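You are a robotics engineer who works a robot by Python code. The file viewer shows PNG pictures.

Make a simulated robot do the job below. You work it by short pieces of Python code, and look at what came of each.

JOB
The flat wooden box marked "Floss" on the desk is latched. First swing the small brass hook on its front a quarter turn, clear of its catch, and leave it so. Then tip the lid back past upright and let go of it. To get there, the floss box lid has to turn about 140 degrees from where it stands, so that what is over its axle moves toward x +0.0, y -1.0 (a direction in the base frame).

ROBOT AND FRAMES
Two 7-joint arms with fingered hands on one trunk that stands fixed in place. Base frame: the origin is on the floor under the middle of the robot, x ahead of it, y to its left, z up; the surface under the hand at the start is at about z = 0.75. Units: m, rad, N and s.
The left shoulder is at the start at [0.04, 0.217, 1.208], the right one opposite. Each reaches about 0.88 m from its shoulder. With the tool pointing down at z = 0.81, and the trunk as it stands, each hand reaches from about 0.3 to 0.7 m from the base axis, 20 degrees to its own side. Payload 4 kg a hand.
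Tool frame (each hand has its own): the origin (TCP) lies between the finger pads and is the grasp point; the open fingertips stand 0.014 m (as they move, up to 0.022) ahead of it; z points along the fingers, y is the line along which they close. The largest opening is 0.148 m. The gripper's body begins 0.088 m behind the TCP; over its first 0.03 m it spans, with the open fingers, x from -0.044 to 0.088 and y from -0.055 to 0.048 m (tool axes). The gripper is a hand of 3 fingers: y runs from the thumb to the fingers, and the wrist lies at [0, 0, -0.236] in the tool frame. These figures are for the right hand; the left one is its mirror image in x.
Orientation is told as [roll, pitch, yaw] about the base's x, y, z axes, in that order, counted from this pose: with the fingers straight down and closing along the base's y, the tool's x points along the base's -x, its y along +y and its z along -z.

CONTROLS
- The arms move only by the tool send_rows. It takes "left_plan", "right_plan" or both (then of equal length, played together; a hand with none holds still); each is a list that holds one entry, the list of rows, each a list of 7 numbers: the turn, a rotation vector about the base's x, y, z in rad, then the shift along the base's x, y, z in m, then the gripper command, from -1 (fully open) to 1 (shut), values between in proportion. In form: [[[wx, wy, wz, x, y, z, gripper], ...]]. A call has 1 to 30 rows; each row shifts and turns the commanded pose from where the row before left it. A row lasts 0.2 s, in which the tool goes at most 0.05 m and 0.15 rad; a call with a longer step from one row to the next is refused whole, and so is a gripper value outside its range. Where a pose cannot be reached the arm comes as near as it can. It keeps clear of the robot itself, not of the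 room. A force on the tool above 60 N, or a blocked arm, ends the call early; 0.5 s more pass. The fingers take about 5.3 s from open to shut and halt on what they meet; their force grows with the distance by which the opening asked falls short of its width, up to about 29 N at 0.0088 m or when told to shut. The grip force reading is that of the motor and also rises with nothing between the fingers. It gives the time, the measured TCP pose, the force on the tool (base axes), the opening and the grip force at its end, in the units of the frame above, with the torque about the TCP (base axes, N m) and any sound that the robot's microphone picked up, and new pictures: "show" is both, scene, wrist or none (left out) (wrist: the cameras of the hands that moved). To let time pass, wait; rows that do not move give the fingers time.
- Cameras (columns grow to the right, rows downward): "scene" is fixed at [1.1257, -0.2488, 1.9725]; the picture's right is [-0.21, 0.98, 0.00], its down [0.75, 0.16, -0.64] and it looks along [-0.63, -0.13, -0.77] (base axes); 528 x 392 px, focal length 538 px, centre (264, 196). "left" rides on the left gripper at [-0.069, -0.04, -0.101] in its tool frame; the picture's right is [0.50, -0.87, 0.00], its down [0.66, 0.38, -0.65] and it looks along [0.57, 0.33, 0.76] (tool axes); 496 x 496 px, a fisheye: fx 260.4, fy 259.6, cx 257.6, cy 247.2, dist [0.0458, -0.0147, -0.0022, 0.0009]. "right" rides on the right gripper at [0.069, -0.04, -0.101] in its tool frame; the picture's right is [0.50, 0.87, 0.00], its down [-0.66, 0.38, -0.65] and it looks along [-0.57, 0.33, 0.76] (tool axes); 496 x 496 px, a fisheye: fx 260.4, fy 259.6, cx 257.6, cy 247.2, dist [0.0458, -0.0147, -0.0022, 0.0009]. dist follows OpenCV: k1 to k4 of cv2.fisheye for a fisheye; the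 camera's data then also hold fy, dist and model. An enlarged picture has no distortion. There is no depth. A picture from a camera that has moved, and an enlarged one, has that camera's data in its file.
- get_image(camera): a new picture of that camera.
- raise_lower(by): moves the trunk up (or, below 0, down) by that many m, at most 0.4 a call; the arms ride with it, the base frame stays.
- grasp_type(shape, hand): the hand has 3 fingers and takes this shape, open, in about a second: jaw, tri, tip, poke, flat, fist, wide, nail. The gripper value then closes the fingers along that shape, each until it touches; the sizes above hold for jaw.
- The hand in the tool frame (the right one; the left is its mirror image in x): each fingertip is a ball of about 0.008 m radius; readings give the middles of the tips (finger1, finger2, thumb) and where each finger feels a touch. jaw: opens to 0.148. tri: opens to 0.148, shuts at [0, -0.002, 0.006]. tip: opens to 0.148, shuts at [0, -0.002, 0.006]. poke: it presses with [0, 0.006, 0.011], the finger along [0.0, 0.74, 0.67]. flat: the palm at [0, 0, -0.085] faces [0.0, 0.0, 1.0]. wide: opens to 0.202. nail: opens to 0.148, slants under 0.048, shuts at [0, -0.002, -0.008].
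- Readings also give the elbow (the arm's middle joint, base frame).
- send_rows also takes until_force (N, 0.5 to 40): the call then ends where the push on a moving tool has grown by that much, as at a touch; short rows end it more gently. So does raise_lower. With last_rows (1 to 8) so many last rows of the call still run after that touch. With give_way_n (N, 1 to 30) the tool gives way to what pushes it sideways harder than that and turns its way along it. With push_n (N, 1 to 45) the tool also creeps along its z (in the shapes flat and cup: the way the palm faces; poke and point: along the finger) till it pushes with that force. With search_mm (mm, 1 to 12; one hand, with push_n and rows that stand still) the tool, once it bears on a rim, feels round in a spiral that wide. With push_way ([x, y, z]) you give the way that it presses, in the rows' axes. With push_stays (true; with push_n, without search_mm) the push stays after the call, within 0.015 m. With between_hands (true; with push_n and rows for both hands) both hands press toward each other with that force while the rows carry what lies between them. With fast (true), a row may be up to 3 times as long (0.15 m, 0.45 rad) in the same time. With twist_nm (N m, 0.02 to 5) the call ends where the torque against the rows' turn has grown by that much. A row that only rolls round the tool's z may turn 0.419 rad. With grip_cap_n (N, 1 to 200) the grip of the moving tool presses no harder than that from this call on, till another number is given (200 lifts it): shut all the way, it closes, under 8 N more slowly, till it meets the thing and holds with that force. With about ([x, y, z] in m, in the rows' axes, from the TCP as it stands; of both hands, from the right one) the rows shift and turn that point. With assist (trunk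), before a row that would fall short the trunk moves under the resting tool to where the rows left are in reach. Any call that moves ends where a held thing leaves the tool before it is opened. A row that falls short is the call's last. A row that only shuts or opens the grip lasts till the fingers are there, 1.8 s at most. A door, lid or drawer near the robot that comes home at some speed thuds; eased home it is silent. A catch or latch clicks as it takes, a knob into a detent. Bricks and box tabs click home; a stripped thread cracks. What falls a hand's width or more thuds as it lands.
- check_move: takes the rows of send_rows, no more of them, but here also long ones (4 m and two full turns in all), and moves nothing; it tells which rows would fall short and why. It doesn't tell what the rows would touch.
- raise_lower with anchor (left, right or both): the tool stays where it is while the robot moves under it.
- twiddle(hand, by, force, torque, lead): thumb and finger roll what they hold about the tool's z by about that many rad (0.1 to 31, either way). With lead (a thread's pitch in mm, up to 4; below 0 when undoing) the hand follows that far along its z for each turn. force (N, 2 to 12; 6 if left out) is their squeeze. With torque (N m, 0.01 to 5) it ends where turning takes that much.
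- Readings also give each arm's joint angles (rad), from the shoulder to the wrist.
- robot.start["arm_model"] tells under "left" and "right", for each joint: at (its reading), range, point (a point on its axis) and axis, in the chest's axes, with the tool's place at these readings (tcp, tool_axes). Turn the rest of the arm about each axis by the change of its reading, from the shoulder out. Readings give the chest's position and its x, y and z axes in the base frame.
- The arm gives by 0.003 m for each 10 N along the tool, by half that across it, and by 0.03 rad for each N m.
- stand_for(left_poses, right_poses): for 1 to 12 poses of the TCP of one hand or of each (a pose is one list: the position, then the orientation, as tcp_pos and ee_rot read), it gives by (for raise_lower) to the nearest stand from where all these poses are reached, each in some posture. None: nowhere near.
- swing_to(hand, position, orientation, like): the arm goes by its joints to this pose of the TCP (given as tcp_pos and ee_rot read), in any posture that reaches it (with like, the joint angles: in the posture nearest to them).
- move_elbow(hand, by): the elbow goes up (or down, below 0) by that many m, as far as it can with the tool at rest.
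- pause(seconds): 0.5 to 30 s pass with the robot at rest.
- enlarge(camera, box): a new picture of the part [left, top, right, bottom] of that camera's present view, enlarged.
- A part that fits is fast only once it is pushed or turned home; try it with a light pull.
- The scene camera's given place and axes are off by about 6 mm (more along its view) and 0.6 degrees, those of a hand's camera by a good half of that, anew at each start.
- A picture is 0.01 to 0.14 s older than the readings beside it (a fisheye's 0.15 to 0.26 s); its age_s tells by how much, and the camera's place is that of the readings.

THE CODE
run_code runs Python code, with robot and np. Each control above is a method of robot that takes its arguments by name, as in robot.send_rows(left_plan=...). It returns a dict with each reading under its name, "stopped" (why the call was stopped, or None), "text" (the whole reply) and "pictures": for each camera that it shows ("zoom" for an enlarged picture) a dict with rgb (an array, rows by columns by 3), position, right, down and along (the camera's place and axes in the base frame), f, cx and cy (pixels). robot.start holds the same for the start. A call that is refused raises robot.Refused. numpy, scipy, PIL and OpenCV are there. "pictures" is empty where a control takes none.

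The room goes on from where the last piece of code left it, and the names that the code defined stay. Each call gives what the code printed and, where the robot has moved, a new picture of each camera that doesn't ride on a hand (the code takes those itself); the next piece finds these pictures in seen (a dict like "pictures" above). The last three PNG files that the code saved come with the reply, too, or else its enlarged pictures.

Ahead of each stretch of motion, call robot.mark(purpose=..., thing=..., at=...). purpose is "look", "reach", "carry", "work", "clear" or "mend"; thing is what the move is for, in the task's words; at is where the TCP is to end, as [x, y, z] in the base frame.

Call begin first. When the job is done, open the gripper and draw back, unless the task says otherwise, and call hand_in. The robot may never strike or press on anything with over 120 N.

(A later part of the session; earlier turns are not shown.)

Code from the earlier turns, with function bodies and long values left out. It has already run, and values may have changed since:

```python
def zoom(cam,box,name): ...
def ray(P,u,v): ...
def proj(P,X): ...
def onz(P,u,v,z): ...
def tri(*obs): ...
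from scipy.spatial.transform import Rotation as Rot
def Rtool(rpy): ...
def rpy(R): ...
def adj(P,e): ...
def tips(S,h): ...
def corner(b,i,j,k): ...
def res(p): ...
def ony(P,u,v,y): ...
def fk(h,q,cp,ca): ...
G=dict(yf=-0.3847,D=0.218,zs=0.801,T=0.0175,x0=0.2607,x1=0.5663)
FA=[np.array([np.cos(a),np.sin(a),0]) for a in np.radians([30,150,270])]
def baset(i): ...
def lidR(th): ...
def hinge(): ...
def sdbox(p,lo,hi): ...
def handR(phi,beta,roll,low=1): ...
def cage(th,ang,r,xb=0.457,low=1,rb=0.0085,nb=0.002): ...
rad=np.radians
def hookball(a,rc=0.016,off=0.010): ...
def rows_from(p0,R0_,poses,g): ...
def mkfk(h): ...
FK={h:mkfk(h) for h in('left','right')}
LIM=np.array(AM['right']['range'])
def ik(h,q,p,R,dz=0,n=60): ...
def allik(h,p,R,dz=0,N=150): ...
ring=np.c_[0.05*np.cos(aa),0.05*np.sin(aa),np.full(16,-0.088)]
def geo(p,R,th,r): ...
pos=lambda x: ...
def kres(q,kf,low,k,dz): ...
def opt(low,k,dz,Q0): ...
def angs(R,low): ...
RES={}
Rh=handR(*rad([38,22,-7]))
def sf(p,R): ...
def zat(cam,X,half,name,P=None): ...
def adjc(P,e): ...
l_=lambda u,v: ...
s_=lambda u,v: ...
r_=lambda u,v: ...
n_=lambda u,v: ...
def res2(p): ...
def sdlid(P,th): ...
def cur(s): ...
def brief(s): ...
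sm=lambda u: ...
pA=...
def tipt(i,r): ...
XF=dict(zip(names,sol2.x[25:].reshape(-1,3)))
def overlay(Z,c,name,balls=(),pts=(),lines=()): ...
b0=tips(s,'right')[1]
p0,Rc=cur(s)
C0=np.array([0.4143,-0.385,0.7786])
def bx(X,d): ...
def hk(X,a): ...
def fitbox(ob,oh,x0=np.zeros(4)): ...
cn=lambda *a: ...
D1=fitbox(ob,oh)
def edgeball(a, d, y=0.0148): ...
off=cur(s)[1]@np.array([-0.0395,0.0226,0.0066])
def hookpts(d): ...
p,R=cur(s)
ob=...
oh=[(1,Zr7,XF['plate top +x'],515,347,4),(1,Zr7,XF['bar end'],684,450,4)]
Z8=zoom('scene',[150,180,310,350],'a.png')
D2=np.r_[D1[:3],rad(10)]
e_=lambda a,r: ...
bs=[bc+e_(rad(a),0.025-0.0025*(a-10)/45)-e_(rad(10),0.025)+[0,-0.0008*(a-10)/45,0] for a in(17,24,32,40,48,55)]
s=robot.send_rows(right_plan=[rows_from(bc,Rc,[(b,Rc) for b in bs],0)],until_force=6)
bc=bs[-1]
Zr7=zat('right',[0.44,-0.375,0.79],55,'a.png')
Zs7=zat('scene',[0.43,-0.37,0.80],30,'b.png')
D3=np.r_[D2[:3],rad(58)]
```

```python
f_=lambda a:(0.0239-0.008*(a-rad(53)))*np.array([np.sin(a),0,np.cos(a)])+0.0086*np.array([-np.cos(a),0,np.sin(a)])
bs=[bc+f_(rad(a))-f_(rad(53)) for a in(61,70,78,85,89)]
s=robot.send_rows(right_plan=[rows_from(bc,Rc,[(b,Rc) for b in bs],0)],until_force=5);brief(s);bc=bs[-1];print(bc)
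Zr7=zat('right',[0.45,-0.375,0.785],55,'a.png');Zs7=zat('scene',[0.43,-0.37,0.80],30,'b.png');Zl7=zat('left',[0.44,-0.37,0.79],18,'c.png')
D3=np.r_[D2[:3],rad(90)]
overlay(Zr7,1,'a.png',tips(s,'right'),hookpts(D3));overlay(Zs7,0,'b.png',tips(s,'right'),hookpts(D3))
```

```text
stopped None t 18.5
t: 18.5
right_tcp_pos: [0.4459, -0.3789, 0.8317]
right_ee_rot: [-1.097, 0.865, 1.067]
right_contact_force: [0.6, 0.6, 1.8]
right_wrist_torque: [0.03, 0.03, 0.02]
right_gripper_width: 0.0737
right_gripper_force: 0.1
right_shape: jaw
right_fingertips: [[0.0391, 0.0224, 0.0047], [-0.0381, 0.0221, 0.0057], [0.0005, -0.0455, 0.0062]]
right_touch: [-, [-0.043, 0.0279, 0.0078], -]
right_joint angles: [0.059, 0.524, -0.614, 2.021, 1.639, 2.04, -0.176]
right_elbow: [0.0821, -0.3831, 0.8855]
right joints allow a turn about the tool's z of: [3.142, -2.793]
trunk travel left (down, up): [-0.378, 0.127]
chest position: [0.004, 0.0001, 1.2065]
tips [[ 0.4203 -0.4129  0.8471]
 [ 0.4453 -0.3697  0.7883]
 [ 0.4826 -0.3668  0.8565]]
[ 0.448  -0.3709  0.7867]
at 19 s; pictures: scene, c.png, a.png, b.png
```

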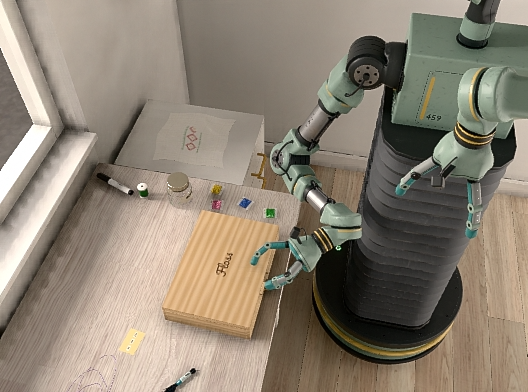

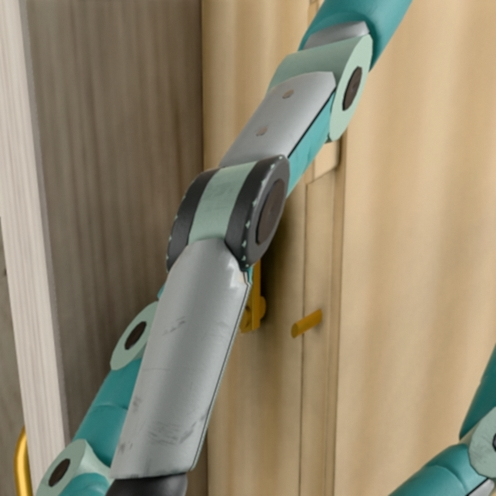

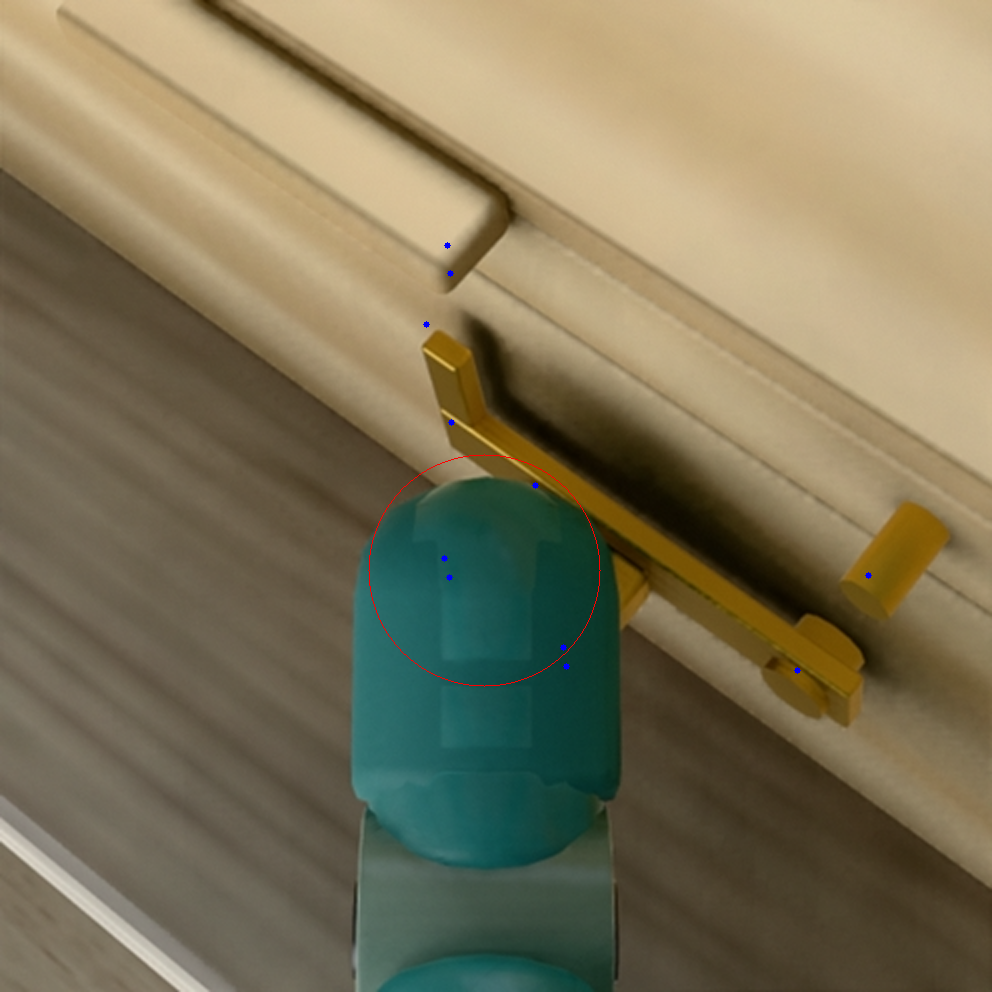

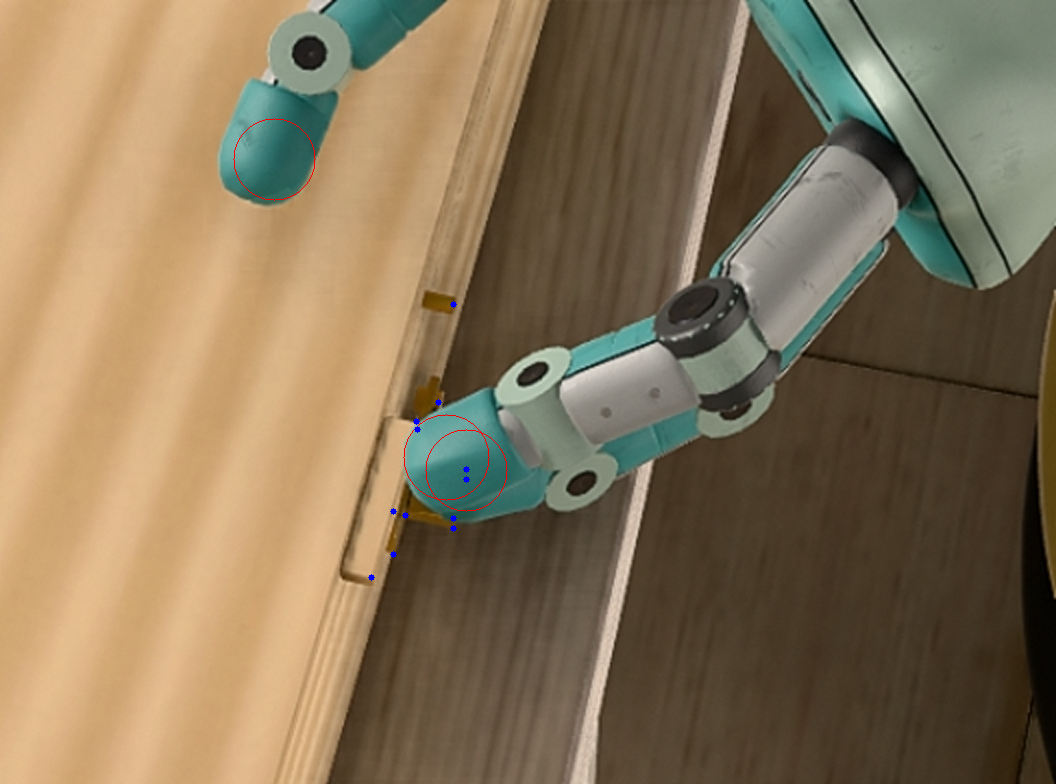

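```python
S3=s
ob=[(1,Zr7,XF['pin end'],864,597,4),(1,Zr7,XF['lip near out bot'],446,294,4),(1,Zr7,XF['lip far out top'],57,12,4),(1,Zr7,XF['pivot'],790,690,4)]
oh=[(1,Zr7,XF['plate top +x'],451,446,4),(1,Zr7,XF['bar end'],422,346,4)]
fitbox(ob,oh,D3)
from scipy.optimize import brentq
from functools import lru_cache
@lru_cache(None)
def chain(r):
    Ls=np.array([0.0495,0.0345,0.022]);tg=np.array([r-0.039,0.096])
    def pts(b):
        an=np.array([0,-b,-1.65*b]);return np.r_[[[0,0]],np.cumsum(Ls[:,None]*np.c_[np.sin(an),np.cos(an)],0)]
    b=brentq(lambda b:np.linalg.norm(pts(b)[-1])-np.linalg.norm(tg),0,1.5);P=pts(b)
    d=np.arctan2(*tg)-np.arctan2(*P[-1]);P=P@np.array([[np.cos(d),-np.sin(d)],[np.sin(d),np.cos(d)]])+[0.039,-0.09]
    u=np.r_[0,np.cumsum(Ls)];t=np.linspace(u[-1],0,22);return np.c_[np.interp(t,u,P[:,0]),np.interp(t,u,P[:,1])]
print(chain(0.022)[::3])
rS=np.r_[0.008,np.full(21,0.0095)]
def geo(p,R,th,r):
    c=chain(r);Pf=np.array([p+(c[:,:1]*FA[i]+c[:,1:]*np.array([0,0,1]))@R.T for i in range(3)])
    sd=sdlid(Pf,th)-rS;tp=(Pf[:,0]-hinge())@lidR(th)
    palm=min(sdlid(p+ring@R.T,th).min(),sdlid(p+R@np.array([0.069,-0.04,-0.101]),th)-0.022)
    return tp,sd,palm,Pf
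DB=D3.copy();Rz=Rot.from_rotvec([0,0,DB[2]]).as_matrix()
def tobox(p,R): return C0+Rz.T@(p-C0-[DB[0],DB[1],0]),Rz.T@R
def toworld(p,R): return bx(p,DB),Rz@R
XB=0.458;RB=G['D']+0.0085;NB=0.004
def kres(q,kf,low,k,dz):
    ty,t,r=kf;pw,Rw,pts,J=FK['right'](q,dz);p,R=tobox(pw,Rw);o=[]
    o+=list(2*pos(LIM[:,0]+0.35-q))+list(2*pos(q-LIM[:,1]+0.35))+[2*pos(abs(q[5])-2.2),4*pos(0.75-q[3]),20*pos(pts[3][1]+0.30),20*pos(0.885-pts[3][2])]
    tp,sd,palm,Pf=geo(p,R,rad(t),r);oth=[0,2]
    o+=list(500*(tp[low]-[XB,RB,NB]))+list(300*pos(0.003-sd[oth].min(1)))+[300*pos(0.002-sd[low,2:].min()),300*pos(0.026-tp[k,2]),300*pos(tp[k,1]-0.205)*(t>=70),100*pos(sd[k].min()-0.005)*(t>=70),100*pos(0.012-palm)]
    if t==0:o+=list(2*Rot.from_matrix(Rw@Rh.T).as_rotvec())
    return np.array(o),p,R
for r in(0.022,0.027,0.032):
    KF=[('l',t,r) for t in(0,20,40,60,80,100,120,145)]
    c,Q=opt(1,0,0,RES[1,0][2:]);RES[r]=Q;print(r,c)
    for q,kf in zip(Q,KF):
        pw,Rw,pts,_=FK['right'](q);p,R=tobox(pw,Rw);tp,sd,palm,_=geo(p,R,rad(kf[1]),r);print(kf[1],q.round(2),angs(R,1).round(),round(np.linalg.norm(pts[5]-pts[1]),3),tp[0].round(3),tp[1].round(3),tp[2].round(3),sd.min(1).round(3),sd.argmin(1))
```

```text
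[0.0109 0.0015] [-2.0392 91.5452] [ 0.3  0.3 -0.1  0.1 -0.4 -0.9  0.7  0.1 -0.3  0.  -0.2  0.1]
[[ 0.022   0.006 ]
 [ 0.0326 -0.0048]
 [ 0.0405 -0.0174]
 [ 0.0461 -0.0315]
 [ 0.0492 -0.0457]
 [ 0.0458 -0.0605]
 [ 0.0424 -0.0752]
 [ 0.039  -0.09  ]]
0.022 14.106816937568961
0 [ 0.13  0.52 -0.59  1.96  1.78  2.   -0.17] [ 39.  28. -11.] 0.413 [0.448 0.203 0.032] [0.458 0.227 0.004] [0.477 0.227 0.037] [0.007 0.    0.013] [0 0 0]
20 [ 0.11  0.52 -0.38  2.21  1.87  2.06 -0.25] [41. 31.  0.] 0.351 [0.444 0.208 0.034] [0.458 0.227 0.004] [0.472 0.233 0.039] [0.009 0.    0.016] [0 0 0]
40 [ 0.13  0.56 -0.06  2.36  2.16  2.11 -0.31] [43. 39.  8.] 0.31 [0.441 0.212 0.034] [0.458 0.227 0.004] [0.468 0.238 0.039] [0.009 0.    0.018] [1 0 0]
60 [ 0.2   0.57  0.34  2.33  2.52  2.17 -0.39] [44. 49. 15.] 0.319 [0.439 0.213 0.034] [0.458 0.227 0.004] [0.465 0.241 0.039] [0.008 0.    0.019] [1 0 0]
80 [ 0.44  0.48  0.86  2.04  2.78  2.33 -0.62] [51. 72. 25.] 0.396 [0.438 0.206 0.029] [0.458 0.227 0.004] [0.46  0.235 0.041] [ 0.003 -0.     0.019] [13  0  0]
100 [ 0.65  0.55  1.14  1.62  2.78  2.4  -0.88] [57. 88. 26.] 0.49 [0.441 0.205 0.031] [0.458 0.227 0.004] [0.459 0.237 0.041] [ 0.003 -0.     0.019] [15  0  0]
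120 [ 0.89  0.74  1.39  1.03  2.59  2.31 -1.01] [ 59. 104.  27.] 0.59 [0.442 0.206 0.032] [0.458 0.227 0.004] [0.459 0.239 0.04 ] [ 0.003 -0.     0.019] [16  0  0]
145 [ 1.05  0.92  1.84  0.57  2.36  1.7  -0.91] [57. 89. 46.] 0.635 [0.437 0.217 0.034] [0.457 0.226 0.003] [0.452 0.252 0.031] [-0.007 -0.002  0.022] [15  1  0]
0.027 9.499824257061555
0 [ 0.12  0.52 -0.58  1.97  1.78  2.   -0.18] [ 39.  27. -11.] 0.411 [0.446 0.198 0.039] [0.458 0.227 0.004] [0.481 0.228 0.044] [0.014 0.    0.021] [0 0 0]
20 [ 0.11  0.53 -0.37  2.22  1.87  2.06 -0.25] [41. 31.  1.] 0.349 [0.44  0.204 0.04 ] [0.458 0.227 0.004] [0.475 0.234 0.047] [0.015 0.    0.024] [0 0 0]
40 [ 0.13  0.56 -0.05  2.37  2.16  2.11 -0.31] [43. 38.  9.] 0.309 [0.437 0.208 0.041] [0.458 0.227 0.004] [0.47  0.24  0.047] [0.016 0.    0.026] [1 0 0]
60 [ 0.2   0.57  0.35  2.33  2.51  2.17 -0.4 ] [44. 48. 16.] 0.319 [0.434 0.211 0.04 ] [0.458 0.227 0.004] [0.466 0.244 0.047] [0.015 0.    0.028] [1 0 0]
80 [ 0.42  0.45  0.8   2.1   2.68  2.28 -0.59] [48. 62. 31.] 0.379 [0.431 0.205 0.035] [0.458 0.227 0.004] [0.457 0.241 0.049] [0.003 0.    0.028] [12  0  0]
100 [ 0.65  0.51  1.1   1.72  2.71  2.34 -0.85] [54. 76. 32.] 0.471 [0.434 0.205 0.037] [0.458 0.227 0.004] [0.457 0.244 0.047] [0.003 0.    0.028] [14  0  0]
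120 [ 0.88  0.69  1.36  1.15  2.56  2.28 -0.99] [57. 94. 33.] 0.575 [0.435 0.205 0.038] [0.458 0.227 0.004] [0.457 0.246 0.047] [0.003 0.    0.029] [15  0  0]
145 [ 1.    0.97  1.91  0.43  2.4   1.62 -0.85] [58. 90. 46.] 0.641 [0.434 0.213 0.043] [0.458 0.226 0.005] [0.451 0.256 0.039] [-0.004 -0.002  0.03 ] [16  1  0]
0.032 6.638796595544126
0 [ 0.11  0.48 -0.47  2.01  1.87  1.96 -0.31] [ 38.  33. -16.] 0.402 [0.447 0.191 0.045] [0.458 0.227 0.004] [0.489 0.227 0.05 ] [0.02  0.    0.026] [0 0 0]
20 [ 0.12  0.46 -0.21  2.25  2.    2.11 -0.41] [39. 40. -3.] 0.341 [0.439 0.195 0.045] [0.458 0.227 0.004] [0.482 0.229 0.054] [0.02  0.    0.031] [0 0 0]
40 [ 0.18  0.44  0.11  2.36  2.18  2.21 -0.49] [41. 45.  9.] 0.311 [0.431 0.2   0.045] [0.458 0.227 0.004] [0.473 0.235 0.057] [0.019 0.    0.034] [1 0 0]
60 [ 0.28  0.43  0.44  2.33  2.4   2.24 -0.55] [43. 48. 21.] 0.32 [0.426 0.205 0.044] [0.458 0.227 0.004] [0.464 0.244 0.057] [0.018 0.    0.036] [10  0  0]
80 [ 0.43  0.42  0.76  2.15  2.54  2.26 -0.59] [45. 54. 36.] 0.368 [0.422 0.205 0.04 ] [0.458 0.227 0.004] [0.454 0.248 0.055] [0.003 0.    0.037] [12  0  0]
100 [ 0.6   0.55  0.99  1.75  2.64  2.34 -0.73] [47. 71. 37.] 0.463 [0.423 0.205 0.041] [0.458 0.227 0.004] [0.454 0.25  0.054] [0.003 0.    0.037] [13  0  0]
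120 [ 0.8   0.77  1.12  1.09  2.64  2.27 -0.76] [46. 93. 36.] 0.582 [0.423 0.204 0.04 ] [0.458 0.227 0.004] [0.454 0.248 0.055] [0.003 0.    0.037] [12  0  0]
145 [ 0.85  0.97  1.53  0.42  2.83  1.61 -0.71] [57. 89. 47.] 0.642 [0.428 0.212 0.049] [0.458 0.226 0.004] [0.449 0.263 0.045] [-0.002 -0.001  0.039] [17  1  0]
at 19 s; pictures: none, as the robot has not moved
```

```python
def sdlid(P,th):
    p=(P-hinge())@lidR(th)
    return np.minimum(np.minimum(sdbox(p,[G['x0'],0,0],[G['x1'],G['D'],G['T']]),sdbox(p,[0.439,0.2,0.012],[0.475,G['D']+0.0075,0.016])),sdbox(p,[0.406,0.2,0.006],[0.410,G['D']+0.007,0.010]))
def kres(q,kf,low,k,dz):
    ty,t,r,x=kf;pw,Rw,pts,J=FK['right'](q,dz);p,R=tobox(pw,Rw);o=[]
    o+=list(3*pos(LIM[:,0]+0.35-q))+list(3*pos(q-LIM[:,1]+0.35))+[3*pos(abs(q[5])-2.2),4*pos(0.75-q[3]),20*pos(pts[3][1]+0.30),20*pos(0.885-pts[3][2])]
    tp,sd,palm,Pf=geo(p,R,rad(t),r);oth=[0,2]
    if ty=='l':
        o+=list(500*(tp[low]-[XB,RB,NB]))+list(300*pos(0.005-sd[oth].min(1)))+[300*pos(0.002-sd[low,2:].min()),300*pos(0.026-tp[k,2]),300*pos(tp[k,1]-0.203)*(t>=70),100*pos(sd[k].min()-0.008)*(t>=70),100*pos(0.012-palm)]
    else:
        o+=[500*(sd[k].min()),300*pos(tp[k,1]-0.200),300*pos(0.025-tp[k,2]),300*pos(tp[low,1]-0.2186),500*pos(tp[low,2]+0.011),300*(tp[k,0]-x),300*pos(0.012-palm),300*pos(0.003-sd[low].min()),300*pos(0.004-sd[2].min())]
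    if t==0:o+=list(3*Rot.from_matrix(Rw@Rh.T).as_rotvec())
    return np.array(o),p,R
for r in(0.034,0.045):
    KF=[('l',t,r,0) for t in(0,20,40,60,80)]+[('s',t,r,x) for t,x in((91,.41),(96,.36),(104,.305),(118,.30),(132,.30),(145,.30))]
    c,Q=opt(1,0,0,RES[0.032][[0,1,2,3,4,5,5,5,6,6,7]]);RES['s',r]=(Q,KF);print(r,c)
    for q,kf in zip(Q,KF):
        pw,Rw,pts,_=FK['right'](q);p,R=tobox(pw,Rw);tp,sd,palm,_=geo(p,R,rad(kf[1]),r);print(kf[1],q.round(2),angs(R,1).round(),round(np.linalg.norm(pts[5]-pts[1]),3),tp[0].round(3),tp[1].round(3),tp[2].round(3),sd.min(1).round(3),sd.argmin(1),round(palm,3))
    print(robot.check_move(right_plan=[rows_from(*cur(s),[FK['right'](q)[:2] for q in Q],0)])['text'])
```

```text
0.034 39.10136936561524
0 [ 0.1   0.47 -0.5   1.99  1.8   1.95 -0.26] [ 39.  29. -13.] 0.406 [0.445 0.191 0.048] [0.458 0.227 0.004] [0.489 0.229 0.054] [0.023 0.    0.03 ] [0 0 0] 0.05
20 [ 0.13  0.46 -0.22  2.25  1.96  2.11 -0.41] [39. 38. -2.] 0.342 [0.436 0.195 0.048] [0.458 0.227 0.004] [0.482 0.23  0.058] [0.023 0.    0.034] [0 0 0] 0.048
40 [ 0.19  0.44  0.12  2.36  2.18  2.21 -0.51] [41. 45.  9.] 0.311 [0.43  0.199 0.048] [0.458 0.227 0.004] [0.474 0.236 0.06 ] [0.022 0.    0.037] [1 0 0] 0.045
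60 [ 0.28  0.44  0.47  2.32  2.44  2.24 -0.58] [44. 50. 19.] 0.322 [0.426 0.204 0.047] [0.458 0.227 0.004] [0.466 0.245 0.06 ] [0.021 0.    0.039] [1 0 0] 0.039
80 [ 0.45  0.4   0.79  2.14  2.55  2.25 -0.63] [46. 54. 36.] 0.368 [0.42  0.203 0.043] [0.458 0.227 0.004] [0.454 0.249 0.059] [0.005 0.    0.04 ] [13  0  0] 0.029
91 [ 0.42  0.45  0.79  2.07  2.55  2.22 -0.89] [41. 54. 19.] 0.387 [0.41  0.2   0.037] [ 0.443  0.2   -0.011] [0.452 0.241 0.031] [-0.     0.003  0.013] [12  0  0] 0.024
96 [ 0.3   0.48  0.89  2.15  2.59  2.27 -1.06] [39. 53. 12.] 0.367 [0.36  0.2   0.038] [ 0.39   0.188 -0.011] [0.405 0.235 0.022] [-0.     0.003  0.007] [12  0  0] 0.023
104 [ 0.29  0.45  1.19  2.12  2.71  2.36 -1.14] [43. 57. 22.] 0.375 [0.305 0.187 0.037] [ 0.338  0.181 -0.011] [0.345 0.228 0.024] [-0.     0.003  0.004] [12  0  0] 0.034
118 [ 0.3   0.6   1.24  1.82  2.75  2.42 -1.11] [42. 69. 22.] 0.446 [0.3   0.193 0.036] [ 0.335  0.186 -0.011] [0.34  0.234 0.024] [-0.     0.003  0.008] [9 0 0] 0.039
132 [ 0.36  0.74  1.21  1.57  2.66  2.51 -0.65] [38. 78. 50.] 0.501 [0.3   0.2   0.001] [ 0.346  0.213 -0.034] [0.329 0.25  0.009] [-0.009  0.026  0.024] [0 0 0] 0.061
145 [ 0.58  0.91  1.6   0.87  2.6   2.3  -1.04] [51. 96. 39.] 0.609 [0.3   0.2   0.035] [ 0.335  0.213 -0.011] [0.329 0.251 0.033] [-0.     0.003  0.029] [9 0 0] 0.043
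every row is in reach
right fingertips at the last pose, as now bent (base frame): [[0.291, -0.781, 0.876], [0.337, -0.762, 0.935], [0.326, -0.836, 0.918]]
0.045 73.54251220018031
0 [ 0.11  0.48 -0.48  2.01  1.8   1.96 -0.29] [ 39.  28. -12.] 0.402 [0.439 0.179 0.063] [0.458 0.227 0.004] [0.498 0.229 0.071] [0.038 0.    0.047] [0 0 0] 0.052
20 [ 0.13  0.46 -0.21  2.26  1.94  2.11 -0.43] [39. 36. -1.] 0.339 [0.429 0.185 0.063] [0.458 0.227 0.004] [0.489 0.233 0.075] [0.038 0.    0.052] [0 0 0] 0.052
40 [ 0.19  0.46  0.13  2.37  2.2   2.22 -0.53] [41. 44.  8.] 0.31 [0.421 0.191 0.063] [0.458 0.227 0.004] [0.48  0.241 0.078] [0.037 0.    0.056] [1 0 0] 0.045
60 [ 0.27  0.46  0.47  2.32  2.43  2.23 -0.57] [43. 48. 20.] 0.322 [0.414 0.198 0.061] [0.458 0.227 0.004] [0.468 0.252 0.077] [0.032 0.    0.059] [13  0  0] 0.04
80 [ 0.41  0.42  0.71  2.18  2.45  2.21 -0.54] [41. 46. 40.] 0.359 [0.403 0.202 0.053] [0.458 0.227 0.004] [0.448 0.262 0.073] [0.008 0.    0.059] [12  0  0] 0.034
91 [ 0.43  0.47  0.73  2.05  2.52  2.19 -0.71] [39. 51. 28.] 0.393 [0.41  0.2   0.044] [ 0.461  0.206 -0.015] [0.463 0.257 0.044] [-0.     0.007  0.033] [12  0  0] 0.029
96 [ 0.3   0.51  0.8   2.12  2.53  2.21 -0.82] [35. 49. 21.] 0.375 [0.36  0.2   0.048] [ 0.41   0.188 -0.011] [0.419 0.249 0.036] [0.    0.003 0.028] [12  0  0] 0.026
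104 [ 0.12  0.6   0.89  2.13  2.61  2.29 -0.97] [31. 52.  9.] 0.371 [0.305 0.2   0.046] [ 0.348  0.168 -0.011] [0.371 0.234 0.023] [-0.     0.003  0.009] [10  0  0] 0.031
118 [ 0.2   0.53  0.93  2.13  2.53  2.23 -0.67] [30. 47. 35.] 0.373 [0.3   0.2   0.001] [ 0.361  0.18  -0.044] [ 0.356  0.252 -0.015] [-0.009  0.036  0.029] [0 0 0] 0.074
132 [ 0.4   0.55  1.12  1.85  2.53  2.25 -0.66] [32. 57. 51.] 0.44 [0.3   0.2   0.001] [ 0.365  0.198 -0.042] [ 0.342  0.265 -0.01 ] [-0.009  0.034  0.039] [0 0 0] 0.073
145 [ 0.59  0.68  1.54  1.28  2.59  2.23 -0.99] [46. 79. 49.] 0.555 [0.3   0.175 0.046] [ 0.352  0.183 -0.011] [0.335 0.243 0.036] [-0.     0.003  0.023] [10  0  0] 0.033
every row is in reach
right fingertips at the last pose, as now bent (base frame): [[0.298, -0.77, 0.861], [0.351, -0.746, 0.912], [0.331, -0.821, 0.909]]
at 19 s; pictures: scene
```

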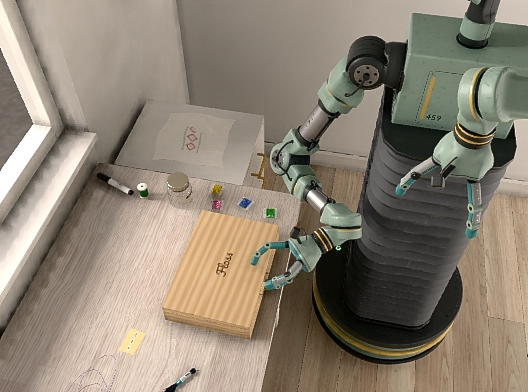

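```python
def kres(q,kf,low,k,dz):
    ty,t,r,x=kf;pw,Rw,pts,J=FK['right'](q,dz);p,R=tobox(pw,Rw);o=[]
    o+=list(3*pos(LIM[:,0]+0.35-q))+list(3*pos(q-LIM[:,1]+0.35))+[3*pos(abs(q[5])-2.2),6*pos(0.75-q[3]),20*pos(pts[3][1]+0.30),20*pos(0.885-pts[3][2])]
    tp,sd,palm,Pf=geo(p,R,rad(t),r);oth=[0,2]
    o+=list(1000*(tp[low]-[XB,RB,NB]))+list(500*pos(0.003-sd[oth].min(1)))+[300*pos(0.001-sd[low,2:].min()),300*pos(0.026-tp[k,2]),300*pos(tp[k,1]-0.207)*(t>=70),100*pos(sd[k].min()-0.007)*(t>=70),100*pos(0.012-palm)]
    if t==0:o+=list(3*Rot.from_matrix(Rw@Rh.T).as_rotvec())
    return np.array(o),p,R
for r in(0.045,0.052):
    KF=[('l',t,r,0) for t in(0,20,40,60,80,100,120,135,146)]
    q=RES[0.032][0];Q0=[]
    for kf,an in zip(KF,[[39,28,-12],[39,36,0],[41,44,8],[43,48,20],[41,46,40],[45,58,45],[48,72,48],[52,80,50],[53,85,52]]):
        R=handR(*rad(an));p=hinge()+lidR(rad(kf[1]))@[XB,RB,NB]-R@tipt(1,r);q,e,_=ik('right',q,*toworld(p,R));Q0.append(q)
    c,Q=opt(1,0,0,Q0);RES['n',r]=(Q,KF);print(r,c)
    for q,kf in zip(Q,KF):
        pw,Rw,pts,_=FK['right'](q);p,R=tobox(pw,Rw);tp,sd,palm,Pf=geo(p,R,rad(kf[1]),r);print(kf[1],q.round(2),angs(R,1).round(),round(np.linalg.norm(pts[5]-pts[1]),3),tp[0].round(3),tp[1].round(3),tp[2].round(3),sd.min(1).round(3),sd.argmin(1),round(palm,3))
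    print(((Pf[0]-hinge())@lidR(rad(kf[1])))[::2])
    print(robot.check_move(right_plan=[rows_from(*cur(s),[FK['right'](q)[:2] for q in Q],0)])['text'])
```

```text
0.045 3.1758286433553504
0 [ 0.11  0.49 -0.49  2.01  1.79  1.96 -0.28] [ 39.  28. -12.] 0.402 [0.439 0.179 0.062] [0.458 0.227 0.004] [0.498 0.229 0.071] [0.037 0.    0.047] [0 0 0] 0.052
20 [ 0.13  0.52 -0.27  2.26  1.95  2.13 -0.35] [40. 36.  0.] 0.338 [0.428 0.185 0.062] [0.458 0.227 0.004] [0.488 0.232 0.076] [0.037 0.    0.052] [0 0 0] 0.05
40 [ 0.16  0.62  0.02  2.37  2.27  2.22 -0.34] [42. 44.  8.] 0.309 [0.423 0.191 0.063] [0.458 0.227 0.004] [0.48  0.242 0.077] [0.038 0.    0.055] [1 0 0] 0.044
60 [ 0.19  0.67  0.33  2.32  2.52  2.23 -0.26] [42. 48. 21.] 0.323 [0.413 0.198 0.06 ] [0.458 0.227 0.004] [0.467 0.251 0.078] [0.031 0.    0.059] [12  0  0] 0.042
80 [ 0.27  0.6   0.56  2.19  2.54  2.19 -0.22] [39. 45. 41.] 0.358 [0.401 0.204 0.051] [0.458 0.227 0.004] [0.447 0.263 0.072] [0.007 0.    0.059] [11  0  0] 0.037
100 [ 0.47  0.59  0.81  1.87  2.6   2.22 -0.45] [38. 57. 45.] 0.437 [0.399 0.207 0.051] [0.458 0.227 0.004] [0.442 0.27  0.067] [0.003 0.    0.059] [11  0  0] 0.035
120 [ 0.72  0.66  1.07  1.37  2.6   2.16 -0.66] [41. 73. 46.] 0.538 [0.401 0.207 0.053] [0.458 0.227 0.004] [0.442 0.272 0.066] [0.003 0.    0.06 ] [12  0  0] 0.028
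135 [ 0.89  0.79  1.33  0.91  2.58  1.93 -0.73] [46. 83. 48.] 0.605 [0.405 0.207 0.058] [0.458 0.227 0.004] [0.442 0.276 0.063] [0.003 0.    0.06 ] [14  0  0] 0.018
146 [ 0.93  0.91  1.63  0.56  2.59  1.61 -0.74] [52. 82. 52.] 0.635 [0.41  0.21  0.064] [0.458 0.227 0.004] [0.44  0.282 0.056] [ 0.002 -0.001  0.061] [17  1  0] 0.004
[[0.4104 0.2104 0.0635]
 [0.4006 0.209  0.0616]
 [0.3908 0.2076 0.0597]
 [0.3819 0.2087 0.0554]
 [0.3731 0.2103 0.0507]
 [0.3643 0.2119 0.046 ]
 [0.3574 0.2151 0.0402]
 [0.3531 0.2206 0.0329]
 [0.3489 0.2262 0.0256]
 [0.3446 0.2317 0.0183]
 [0.3403 0.2372 0.011 ]]
every row is in reach
right fingertips at the last pose, as now bent (base frame): [[0.407, -0.814, 0.863], [0.454, -0.797, 0.921], [0.434, -0.87, 0.91]]
0.052 1.996631731524838
0 [ 0.11  0.49 -0.48  2.03  1.8   1.97 -0.3 ] [ 39.  27. -12.] 0.398 [0.436 0.172 0.072] [0.458 0.227 0.004] [0.504 0.23  0.081] [0.047 0.    0.057] [0 0 0] 0.054
20 [ 0.14  0.53 -0.25  2.27  1.97  2.15 -0.37] [40. 36. -0.] 0.335 [0.423 0.178 0.071] [0.458 0.227 0.004] [0.493 0.233 0.087] [0.046 0.    0.063] [0 0 0] 0.052
40 [ 0.17  0.64  0.05  2.37  2.3   2.23 -0.36] [42. 45.  7.] 0.309 [0.418 0.185 0.073] [0.458 0.227 0.004] [0.484 0.244 0.089] [0.047 0.    0.067] [1 0 0] 0.047
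60 [ 0.19  0.67  0.35  2.31  2.52  2.23 -0.28] [42. 47. 22.] 0.324 [0.405 0.193 0.068] [0.458 0.227 0.004] [0.467 0.255 0.089] [0.036 0.    0.071] [13  0  0] 0.042
80 [ 0.28  0.58  0.59  2.19  2.53  2.19 -0.22] [38. 45. 44.] 0.357 [0.39  0.197 0.055] [0.458 0.227 0.004] [0.441 0.266 0.083] [0.007 0.    0.07 ] [12  0  0] 0.035
100 [ 0.46  0.57  0.8   1.91  2.55  2.16 -0.4 ] [36. 51. 48.] 0.425 [0.387 0.207 0.055] [0.458 0.227 0.004] [0.435 0.281 0.073] [0.003 0.    0.071] [11  0  0] 0.035
120 [ 0.7   0.64  1.04  1.43  2.57  2.13 -0.61] [38. 68. 49.] 0.527 [0.388 0.207 0.057] [0.458 0.227 0.004] [0.435 0.283 0.071] [0.003 0.    0.071] [12  0  0] 0.03
135 [ 0.87  0.76  1.28  0.98  2.55  1.92 -0.68] [42. 78. 50.] 0.597 [0.392 0.207 0.062] [0.458 0.227 0.004] [0.435 0.286 0.068] [0.003 0.    0.071] [13  0  0] 0.021
146 [ 0.92  0.87  1.6   0.64  2.59  1.62 -0.72] [50. 79. 55.] 0.63 [0.4   0.208 0.07 ] [0.458 0.227 0.004] [0.434 0.292 0.062] [ 0.003 -0.001  0.072] [17  1  0] 0.005
[[0.3999 0.2084 0.0703]
 [0.3904 0.2075 0.0672]
 [0.3808 0.2067 0.0642]
 [0.3724 0.2082 0.059 ]
 [0.3643 0.2102 0.0533]
 [0.3561 0.2122 0.0477]
 [0.3499 0.2156 0.0412]
 [0.3464 0.2212 0.0336]
 [0.343  0.2268 0.0259]
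 [0.3396 0.2324 0.0183]
 [0.3361 0.238  0.0106]]
every row is in reach
right fingertips at the last pose, as now bent (base frame): [[0.4, -0.818, 0.862], [0.45, -0.801, 0.918], [0.427, -0.874, 0.908]]
at 19 s; pictures: scene
```

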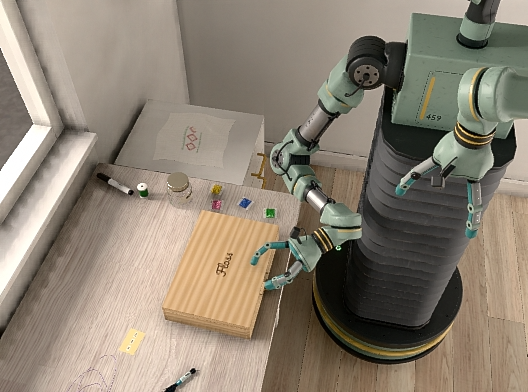

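```python
pc=pA+(bc-b0);CMD=(pc,Rh);print(pc,cur(s)[0])
def ball_of(p,R): return p+R@tipt(1,0.045)
def lidpose(th,an,x=XB,rb=RB,nb=NB):
    R=handR(*rad(an));return toworld(hinge()+lidR(rad(th))@[x,rb,nb]-R@tipt(1,0.045),R)
def go(poses,g=0,**kw):
    global CMD
    s=robot.send_rows(right_plan=[rows_from(*CMD,poses,g)],**kw)
    CMD=poses[-1] if s['stopped'] is None else cur(s);brief(s);print('cmd',CMD[0]);return s
A0=angs(tobox(pc,Rh)[1],1);print(A0)
pe,Re=lidpose(0,A0,nb=0.0015);be=ball_of(pe,Re);b=ball_of(*CMD);print(b,be)
bs=[b+[0,0,0.005],b+[0.004,0.0005,0.0105],np.r_[b[0]+0.013,b[1],be[2]],be+[-0.003,0.005,0],be+[-0.001,0.002,0],be]
robot.mark(purpose='reach',thing='floss box lid',at=[float(x) for x in pe])
s=go([(v-Rh@tipt(1,0.045),Rh) for v in bs],until_force=4)
Zr7=zat('right',[0.46,-0.378,0.795],60,'a.png');Zs7=zat('scene',[0.45,-0.37,0.80],30,'b.png');Zl7=zat('left',[0.455,-0.37,0.79],18,'c.png')
overlay(Zr7,1,'a.png',tips(s,'right'),hookpts(D3));overlay(Zs7,0,'b.png',tips(s,'right'),hookpts(D3))
```

```text
[ 0.4468 -0.3798  0.832 ] [ 0.4459 -0.3789  0.8317]
[40.0513 22.6834 -8.0851]
[ 0.4462 -0.3705  0.7876] [ 0.4699 -0.378   0.7995]
stopped None t 20.5
t: 20.5
right_tcp_pos: [0.4705, -0.3876, 0.8443]
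right_ee_rot: [-1.097, 0.869, 1.071]
right_contact_force: [0.2, 1.1, -0.1]
right_wrist_torque: [0.05, -0.01, 0.05]
right_gripper_width: 0.0748
right_gripper_force: 0.0
right_shape: jaw
right_fingertips: [[0.0391, 0.0224, 0.0047], [-0.0402, 0.0231, 0.0053], [0.0005, -0.0455, 0.0062]]
right_touch: [-, [-0.0377, 0.027, 0.0149], -]
right_joint angles: [0.131, 0.536, -0.613, 1.991, 1.693, 2.039, -0.197]
right_elbow: [0.1082, -0.3862, 0.8905]
right joints allow a turn about the tool's z of: [3.316, -2.793]
trunk travel left (down, up): [-0.378, 0.127]
chest position: [0.0045, -0.0003, 1.2068]
tips [[ 0.445  -0.4217  0.8599]
 [ 0.4694 -0.3774  0.7988]
 [ 0.5072 -0.3752  0.869 ]]
cmd [ 0.4705 -0.3872  0.8439]
at 20 s; pictures: scene, c.png, a.png, b.png
```

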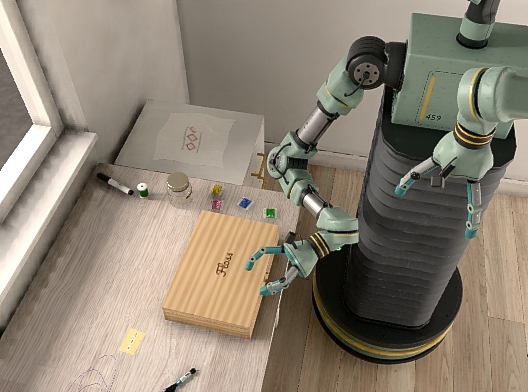

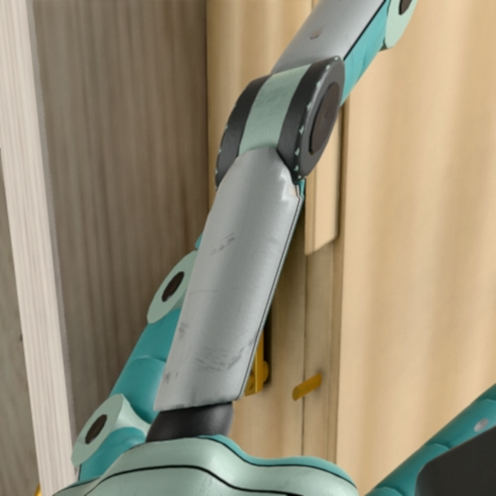

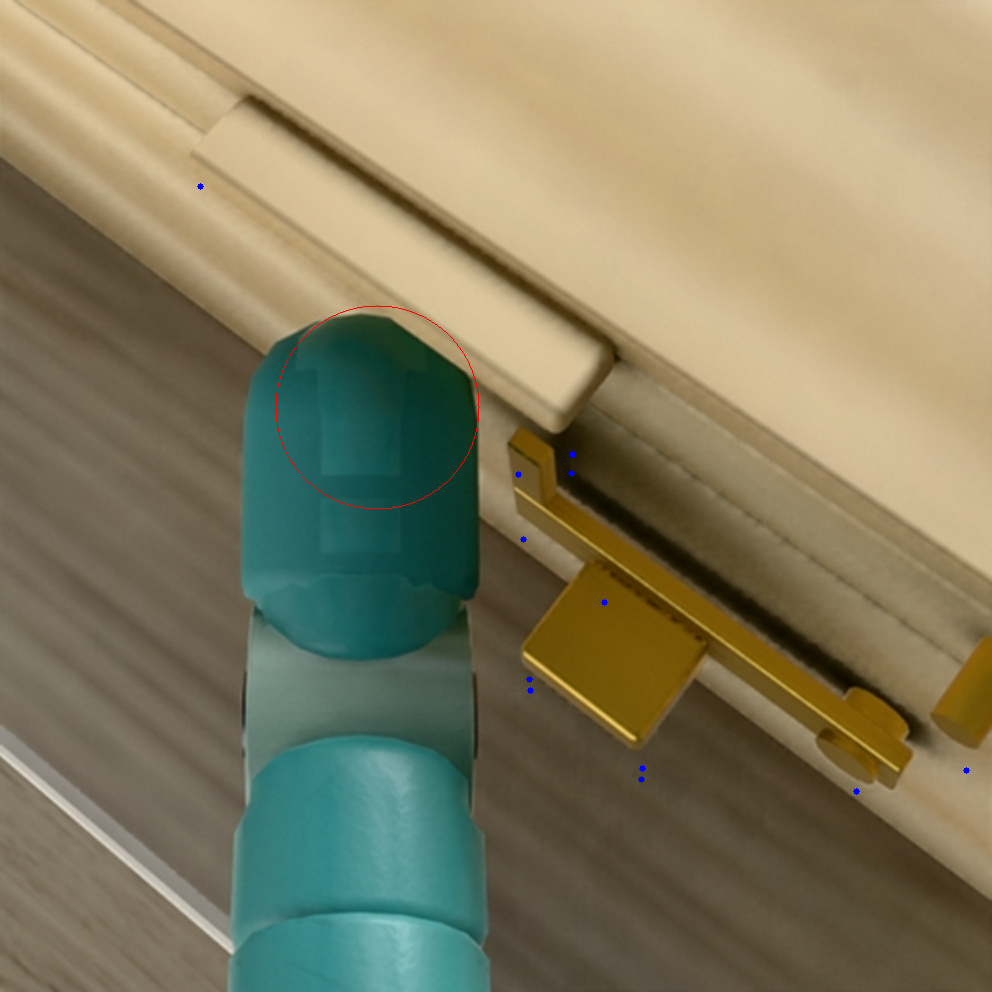

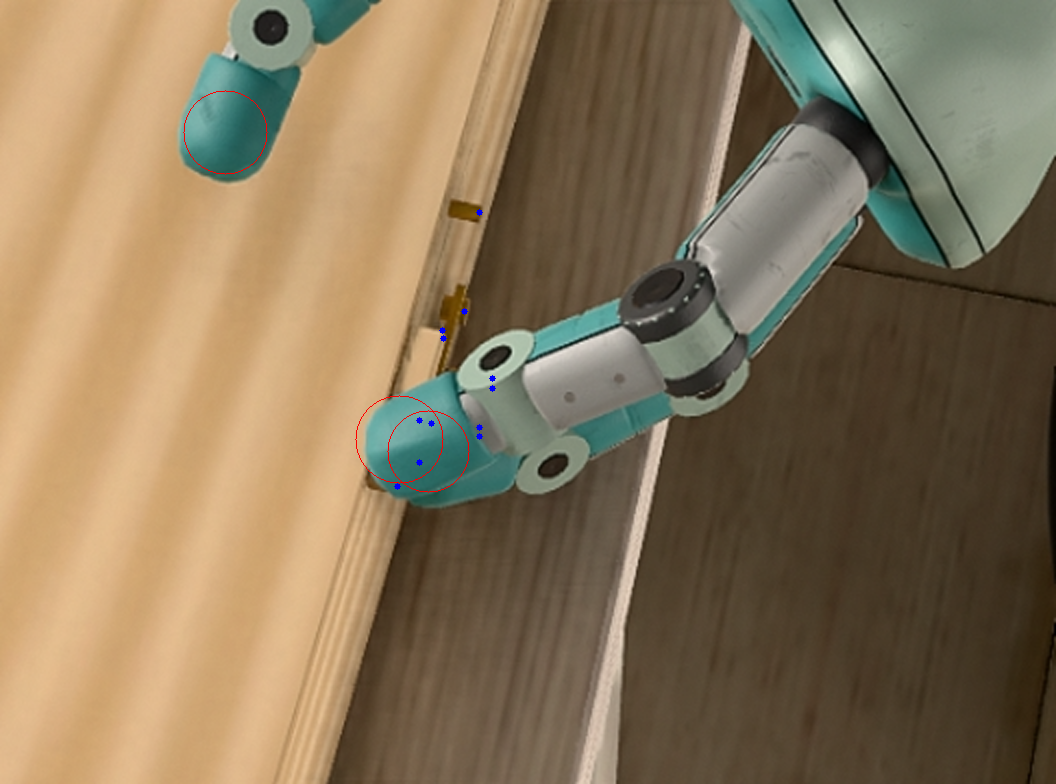

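```python
from scipy.interpolate import PchipInterpolator
AN=PchipInterpolator([0,20,40,60,80,100,120,135,146],[A0,[40,33,0],[42,43,9],[42,48,22],[41,50,40],[41,62,44],[43,76,46],[47,84,48],[52,84,52]])
robot.mark(purpose='work',thing='floss box lid',at=[float(x) for x in lidpose(140,AN(140))[0]])
print(robot.check_move(right_plan=[rows_from(*CMD,[lidpose(t,AN(t)) for t in range(0,146,5)],0)])['text'])
s=go([lidpose(t,AN(t)) for t in(0.3,1.5,3.5,6.5,10,14,18,22,26,29)])
def lidlines(th,d=None):
    d=DB if d is None else d
    f=lambda x,r,n:bx(hinge()+lidR(rad(th))@[x,r,n],d);D,T=G['D'],G['T'];a,b=G['x0'],G['x1']
    return [(f(a,D,0),f(b,D,0)),(f(a,D,T),f(b,D,T)),(f(b,0,T),f(b,D,T)),(f(a,0,T),f(a,D,T)),(f(b,0,0),f(b,D,0)),(f(.439,D+.0075,.012),f(.475,D+.0075,.012)),(f(.439,D,.012),f(.439,D+.0075,.012))]
def view(th):
    global Zr7,Zs7,Zl7
    b=tips(s,'right')[1]
    Zr7=zat('right',b,70,'a.png');Zs7=zoom('scene',[60,130,330,350],'b.png');Zl7=zat('left',b,35,'c.png')
    overlay(Zr7,1,'a.png',tips(s,'right'),(),lidlines(th)[:2]+lidlines(th)[5:]);overlay(Zs7,0,'b.png',tips(s,'right'),[bx(cn(1,j,0),DB) for j in(0,1)],lidlines(th))
view(29)
```

```text
every row is in reach
right fingertips at the last pose, as now bent (base frame): [[0.405, -0.809, 0.866], [0.455, -0.792, 0.926], [0.433, -0.867, 0.91]]
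stopped None t 23.0
t: 23.0
right_tcp_pos: [0.4617, -0.4337, 0.9479]
right_ee_rot: [-1.025, 0.445, 1.047]
right_contact_force: [0.8, 1.0, -0.2]
right_wrist_torque: [0.06, 0.02, -0.03]
right_gripper_width: 0.0743
right_gripper_force: 0.1
right_shape: jaw
right_fingertips: [[0.0391, 0.0224, 0.0047], [-0.0386, 0.0222, 0.0057], [0.0005, -0.0455, 0.0062]]
right_touch: [-, [-0.0388, 0.0234, 0.0132], -]
right_joint angles: [0.175, 0.686, -0.278, 2.346, 2.042, 2.276, -0.272]
right_elbow: [0.1185, -0.4427, 0.9321]
right joints allow a turn about the tool's z of: [2.443, -4.189]
trunk travel left (down, up): [-0.378, 0.127]
chest position: [0.0044, -0.0003, 1.2069]
tips [[ 0.4328 -0.4685  0.9452]
 [ 0.4686 -0.4084  0.9115]
 [ 0.4942 -0.4353  0.9803]]
cmd [ 0.4616 -0.4337  0.9486]
Traceback (most recent call last):
  File "code31", line 15, in <module>
    view(29)
    ~~~~^^^^
  File "code31", line 13, in view
    Zr7=zat('right',b,70,'a.png');Zs7=zoom('scene',[60,130,330,350],'b.png');Zl7=zat('left',b,35,'c.png')
                                                                                 ~~~^^^^^^^^^^^^^^^^^^^^^
  File "code15", line 7, in zat
    u,v=proj(P,X);return zoom(cam,[int(u-half),int(v-half),int(u+half),int(v+half)],name)
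                         ~~~~^^^^^^^^^^^^^^^^^^^^^^^^^^^^^^^^^^^^^^^^^^^^^^^^^^^^^^^^^^^^
  File "code2", line 2, in zoom
    z=robot.enlarge(camera=cam,box=box)['pictures']['zoom']; Image.fromarray(z['rgb']).save(name); return z
      ~~~~~~~~~~~~~^^^^^^^^^^^^^^^^^^^^
Refused: -13 is not a number from 0 to 496
at 23 s; pictures: scene, a.png, b.png
```

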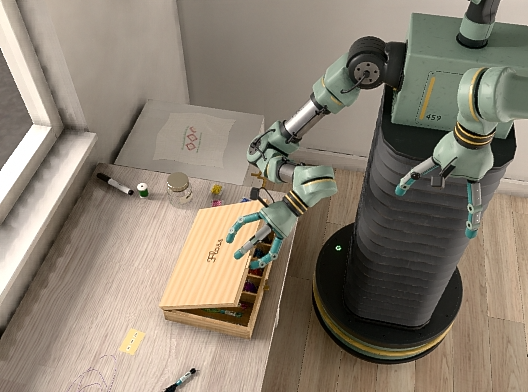

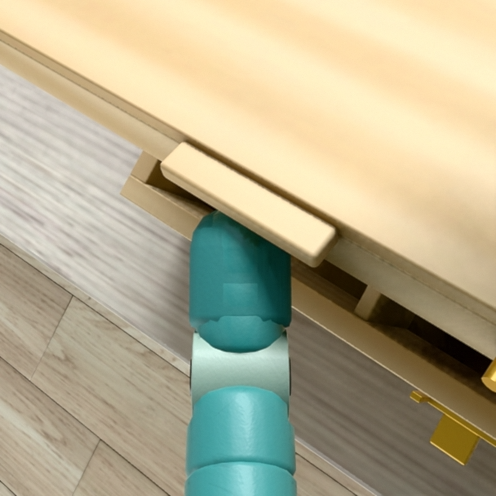

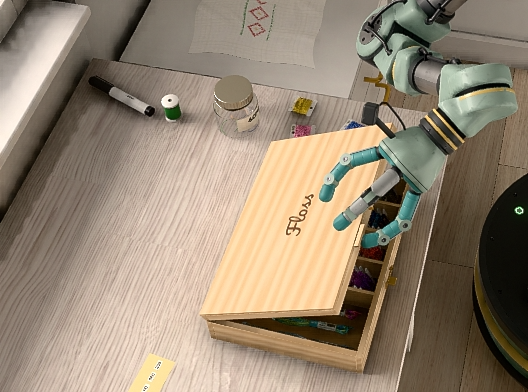

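```python
def view(th):
    global Zr7,Zs7,Zs8
    b=tips(s,'right')[1]
    Zr7=zat('right',b,70,'a.png');Zs7=zoom('scene',[40,130,310,350],'b.png');Zs8=zat('scene',b,35,'c.png')
    overlay(Zr7,1,'a.png',tips(s,'right'),(),lidlines(th)[:2]+lidlines(th)[5:]);overlay(Zs7,0,'b.png',tips(s,'right'),[bx(cn(1,j,0),DB) for j in(0,1)],lidlines(th));overlay(Zs8,0,'c.png',tips(s,'right'),(),lidlines(th))
view(29)
```

```text
at 23 s; pictures: a.png, b.png, c.png
```

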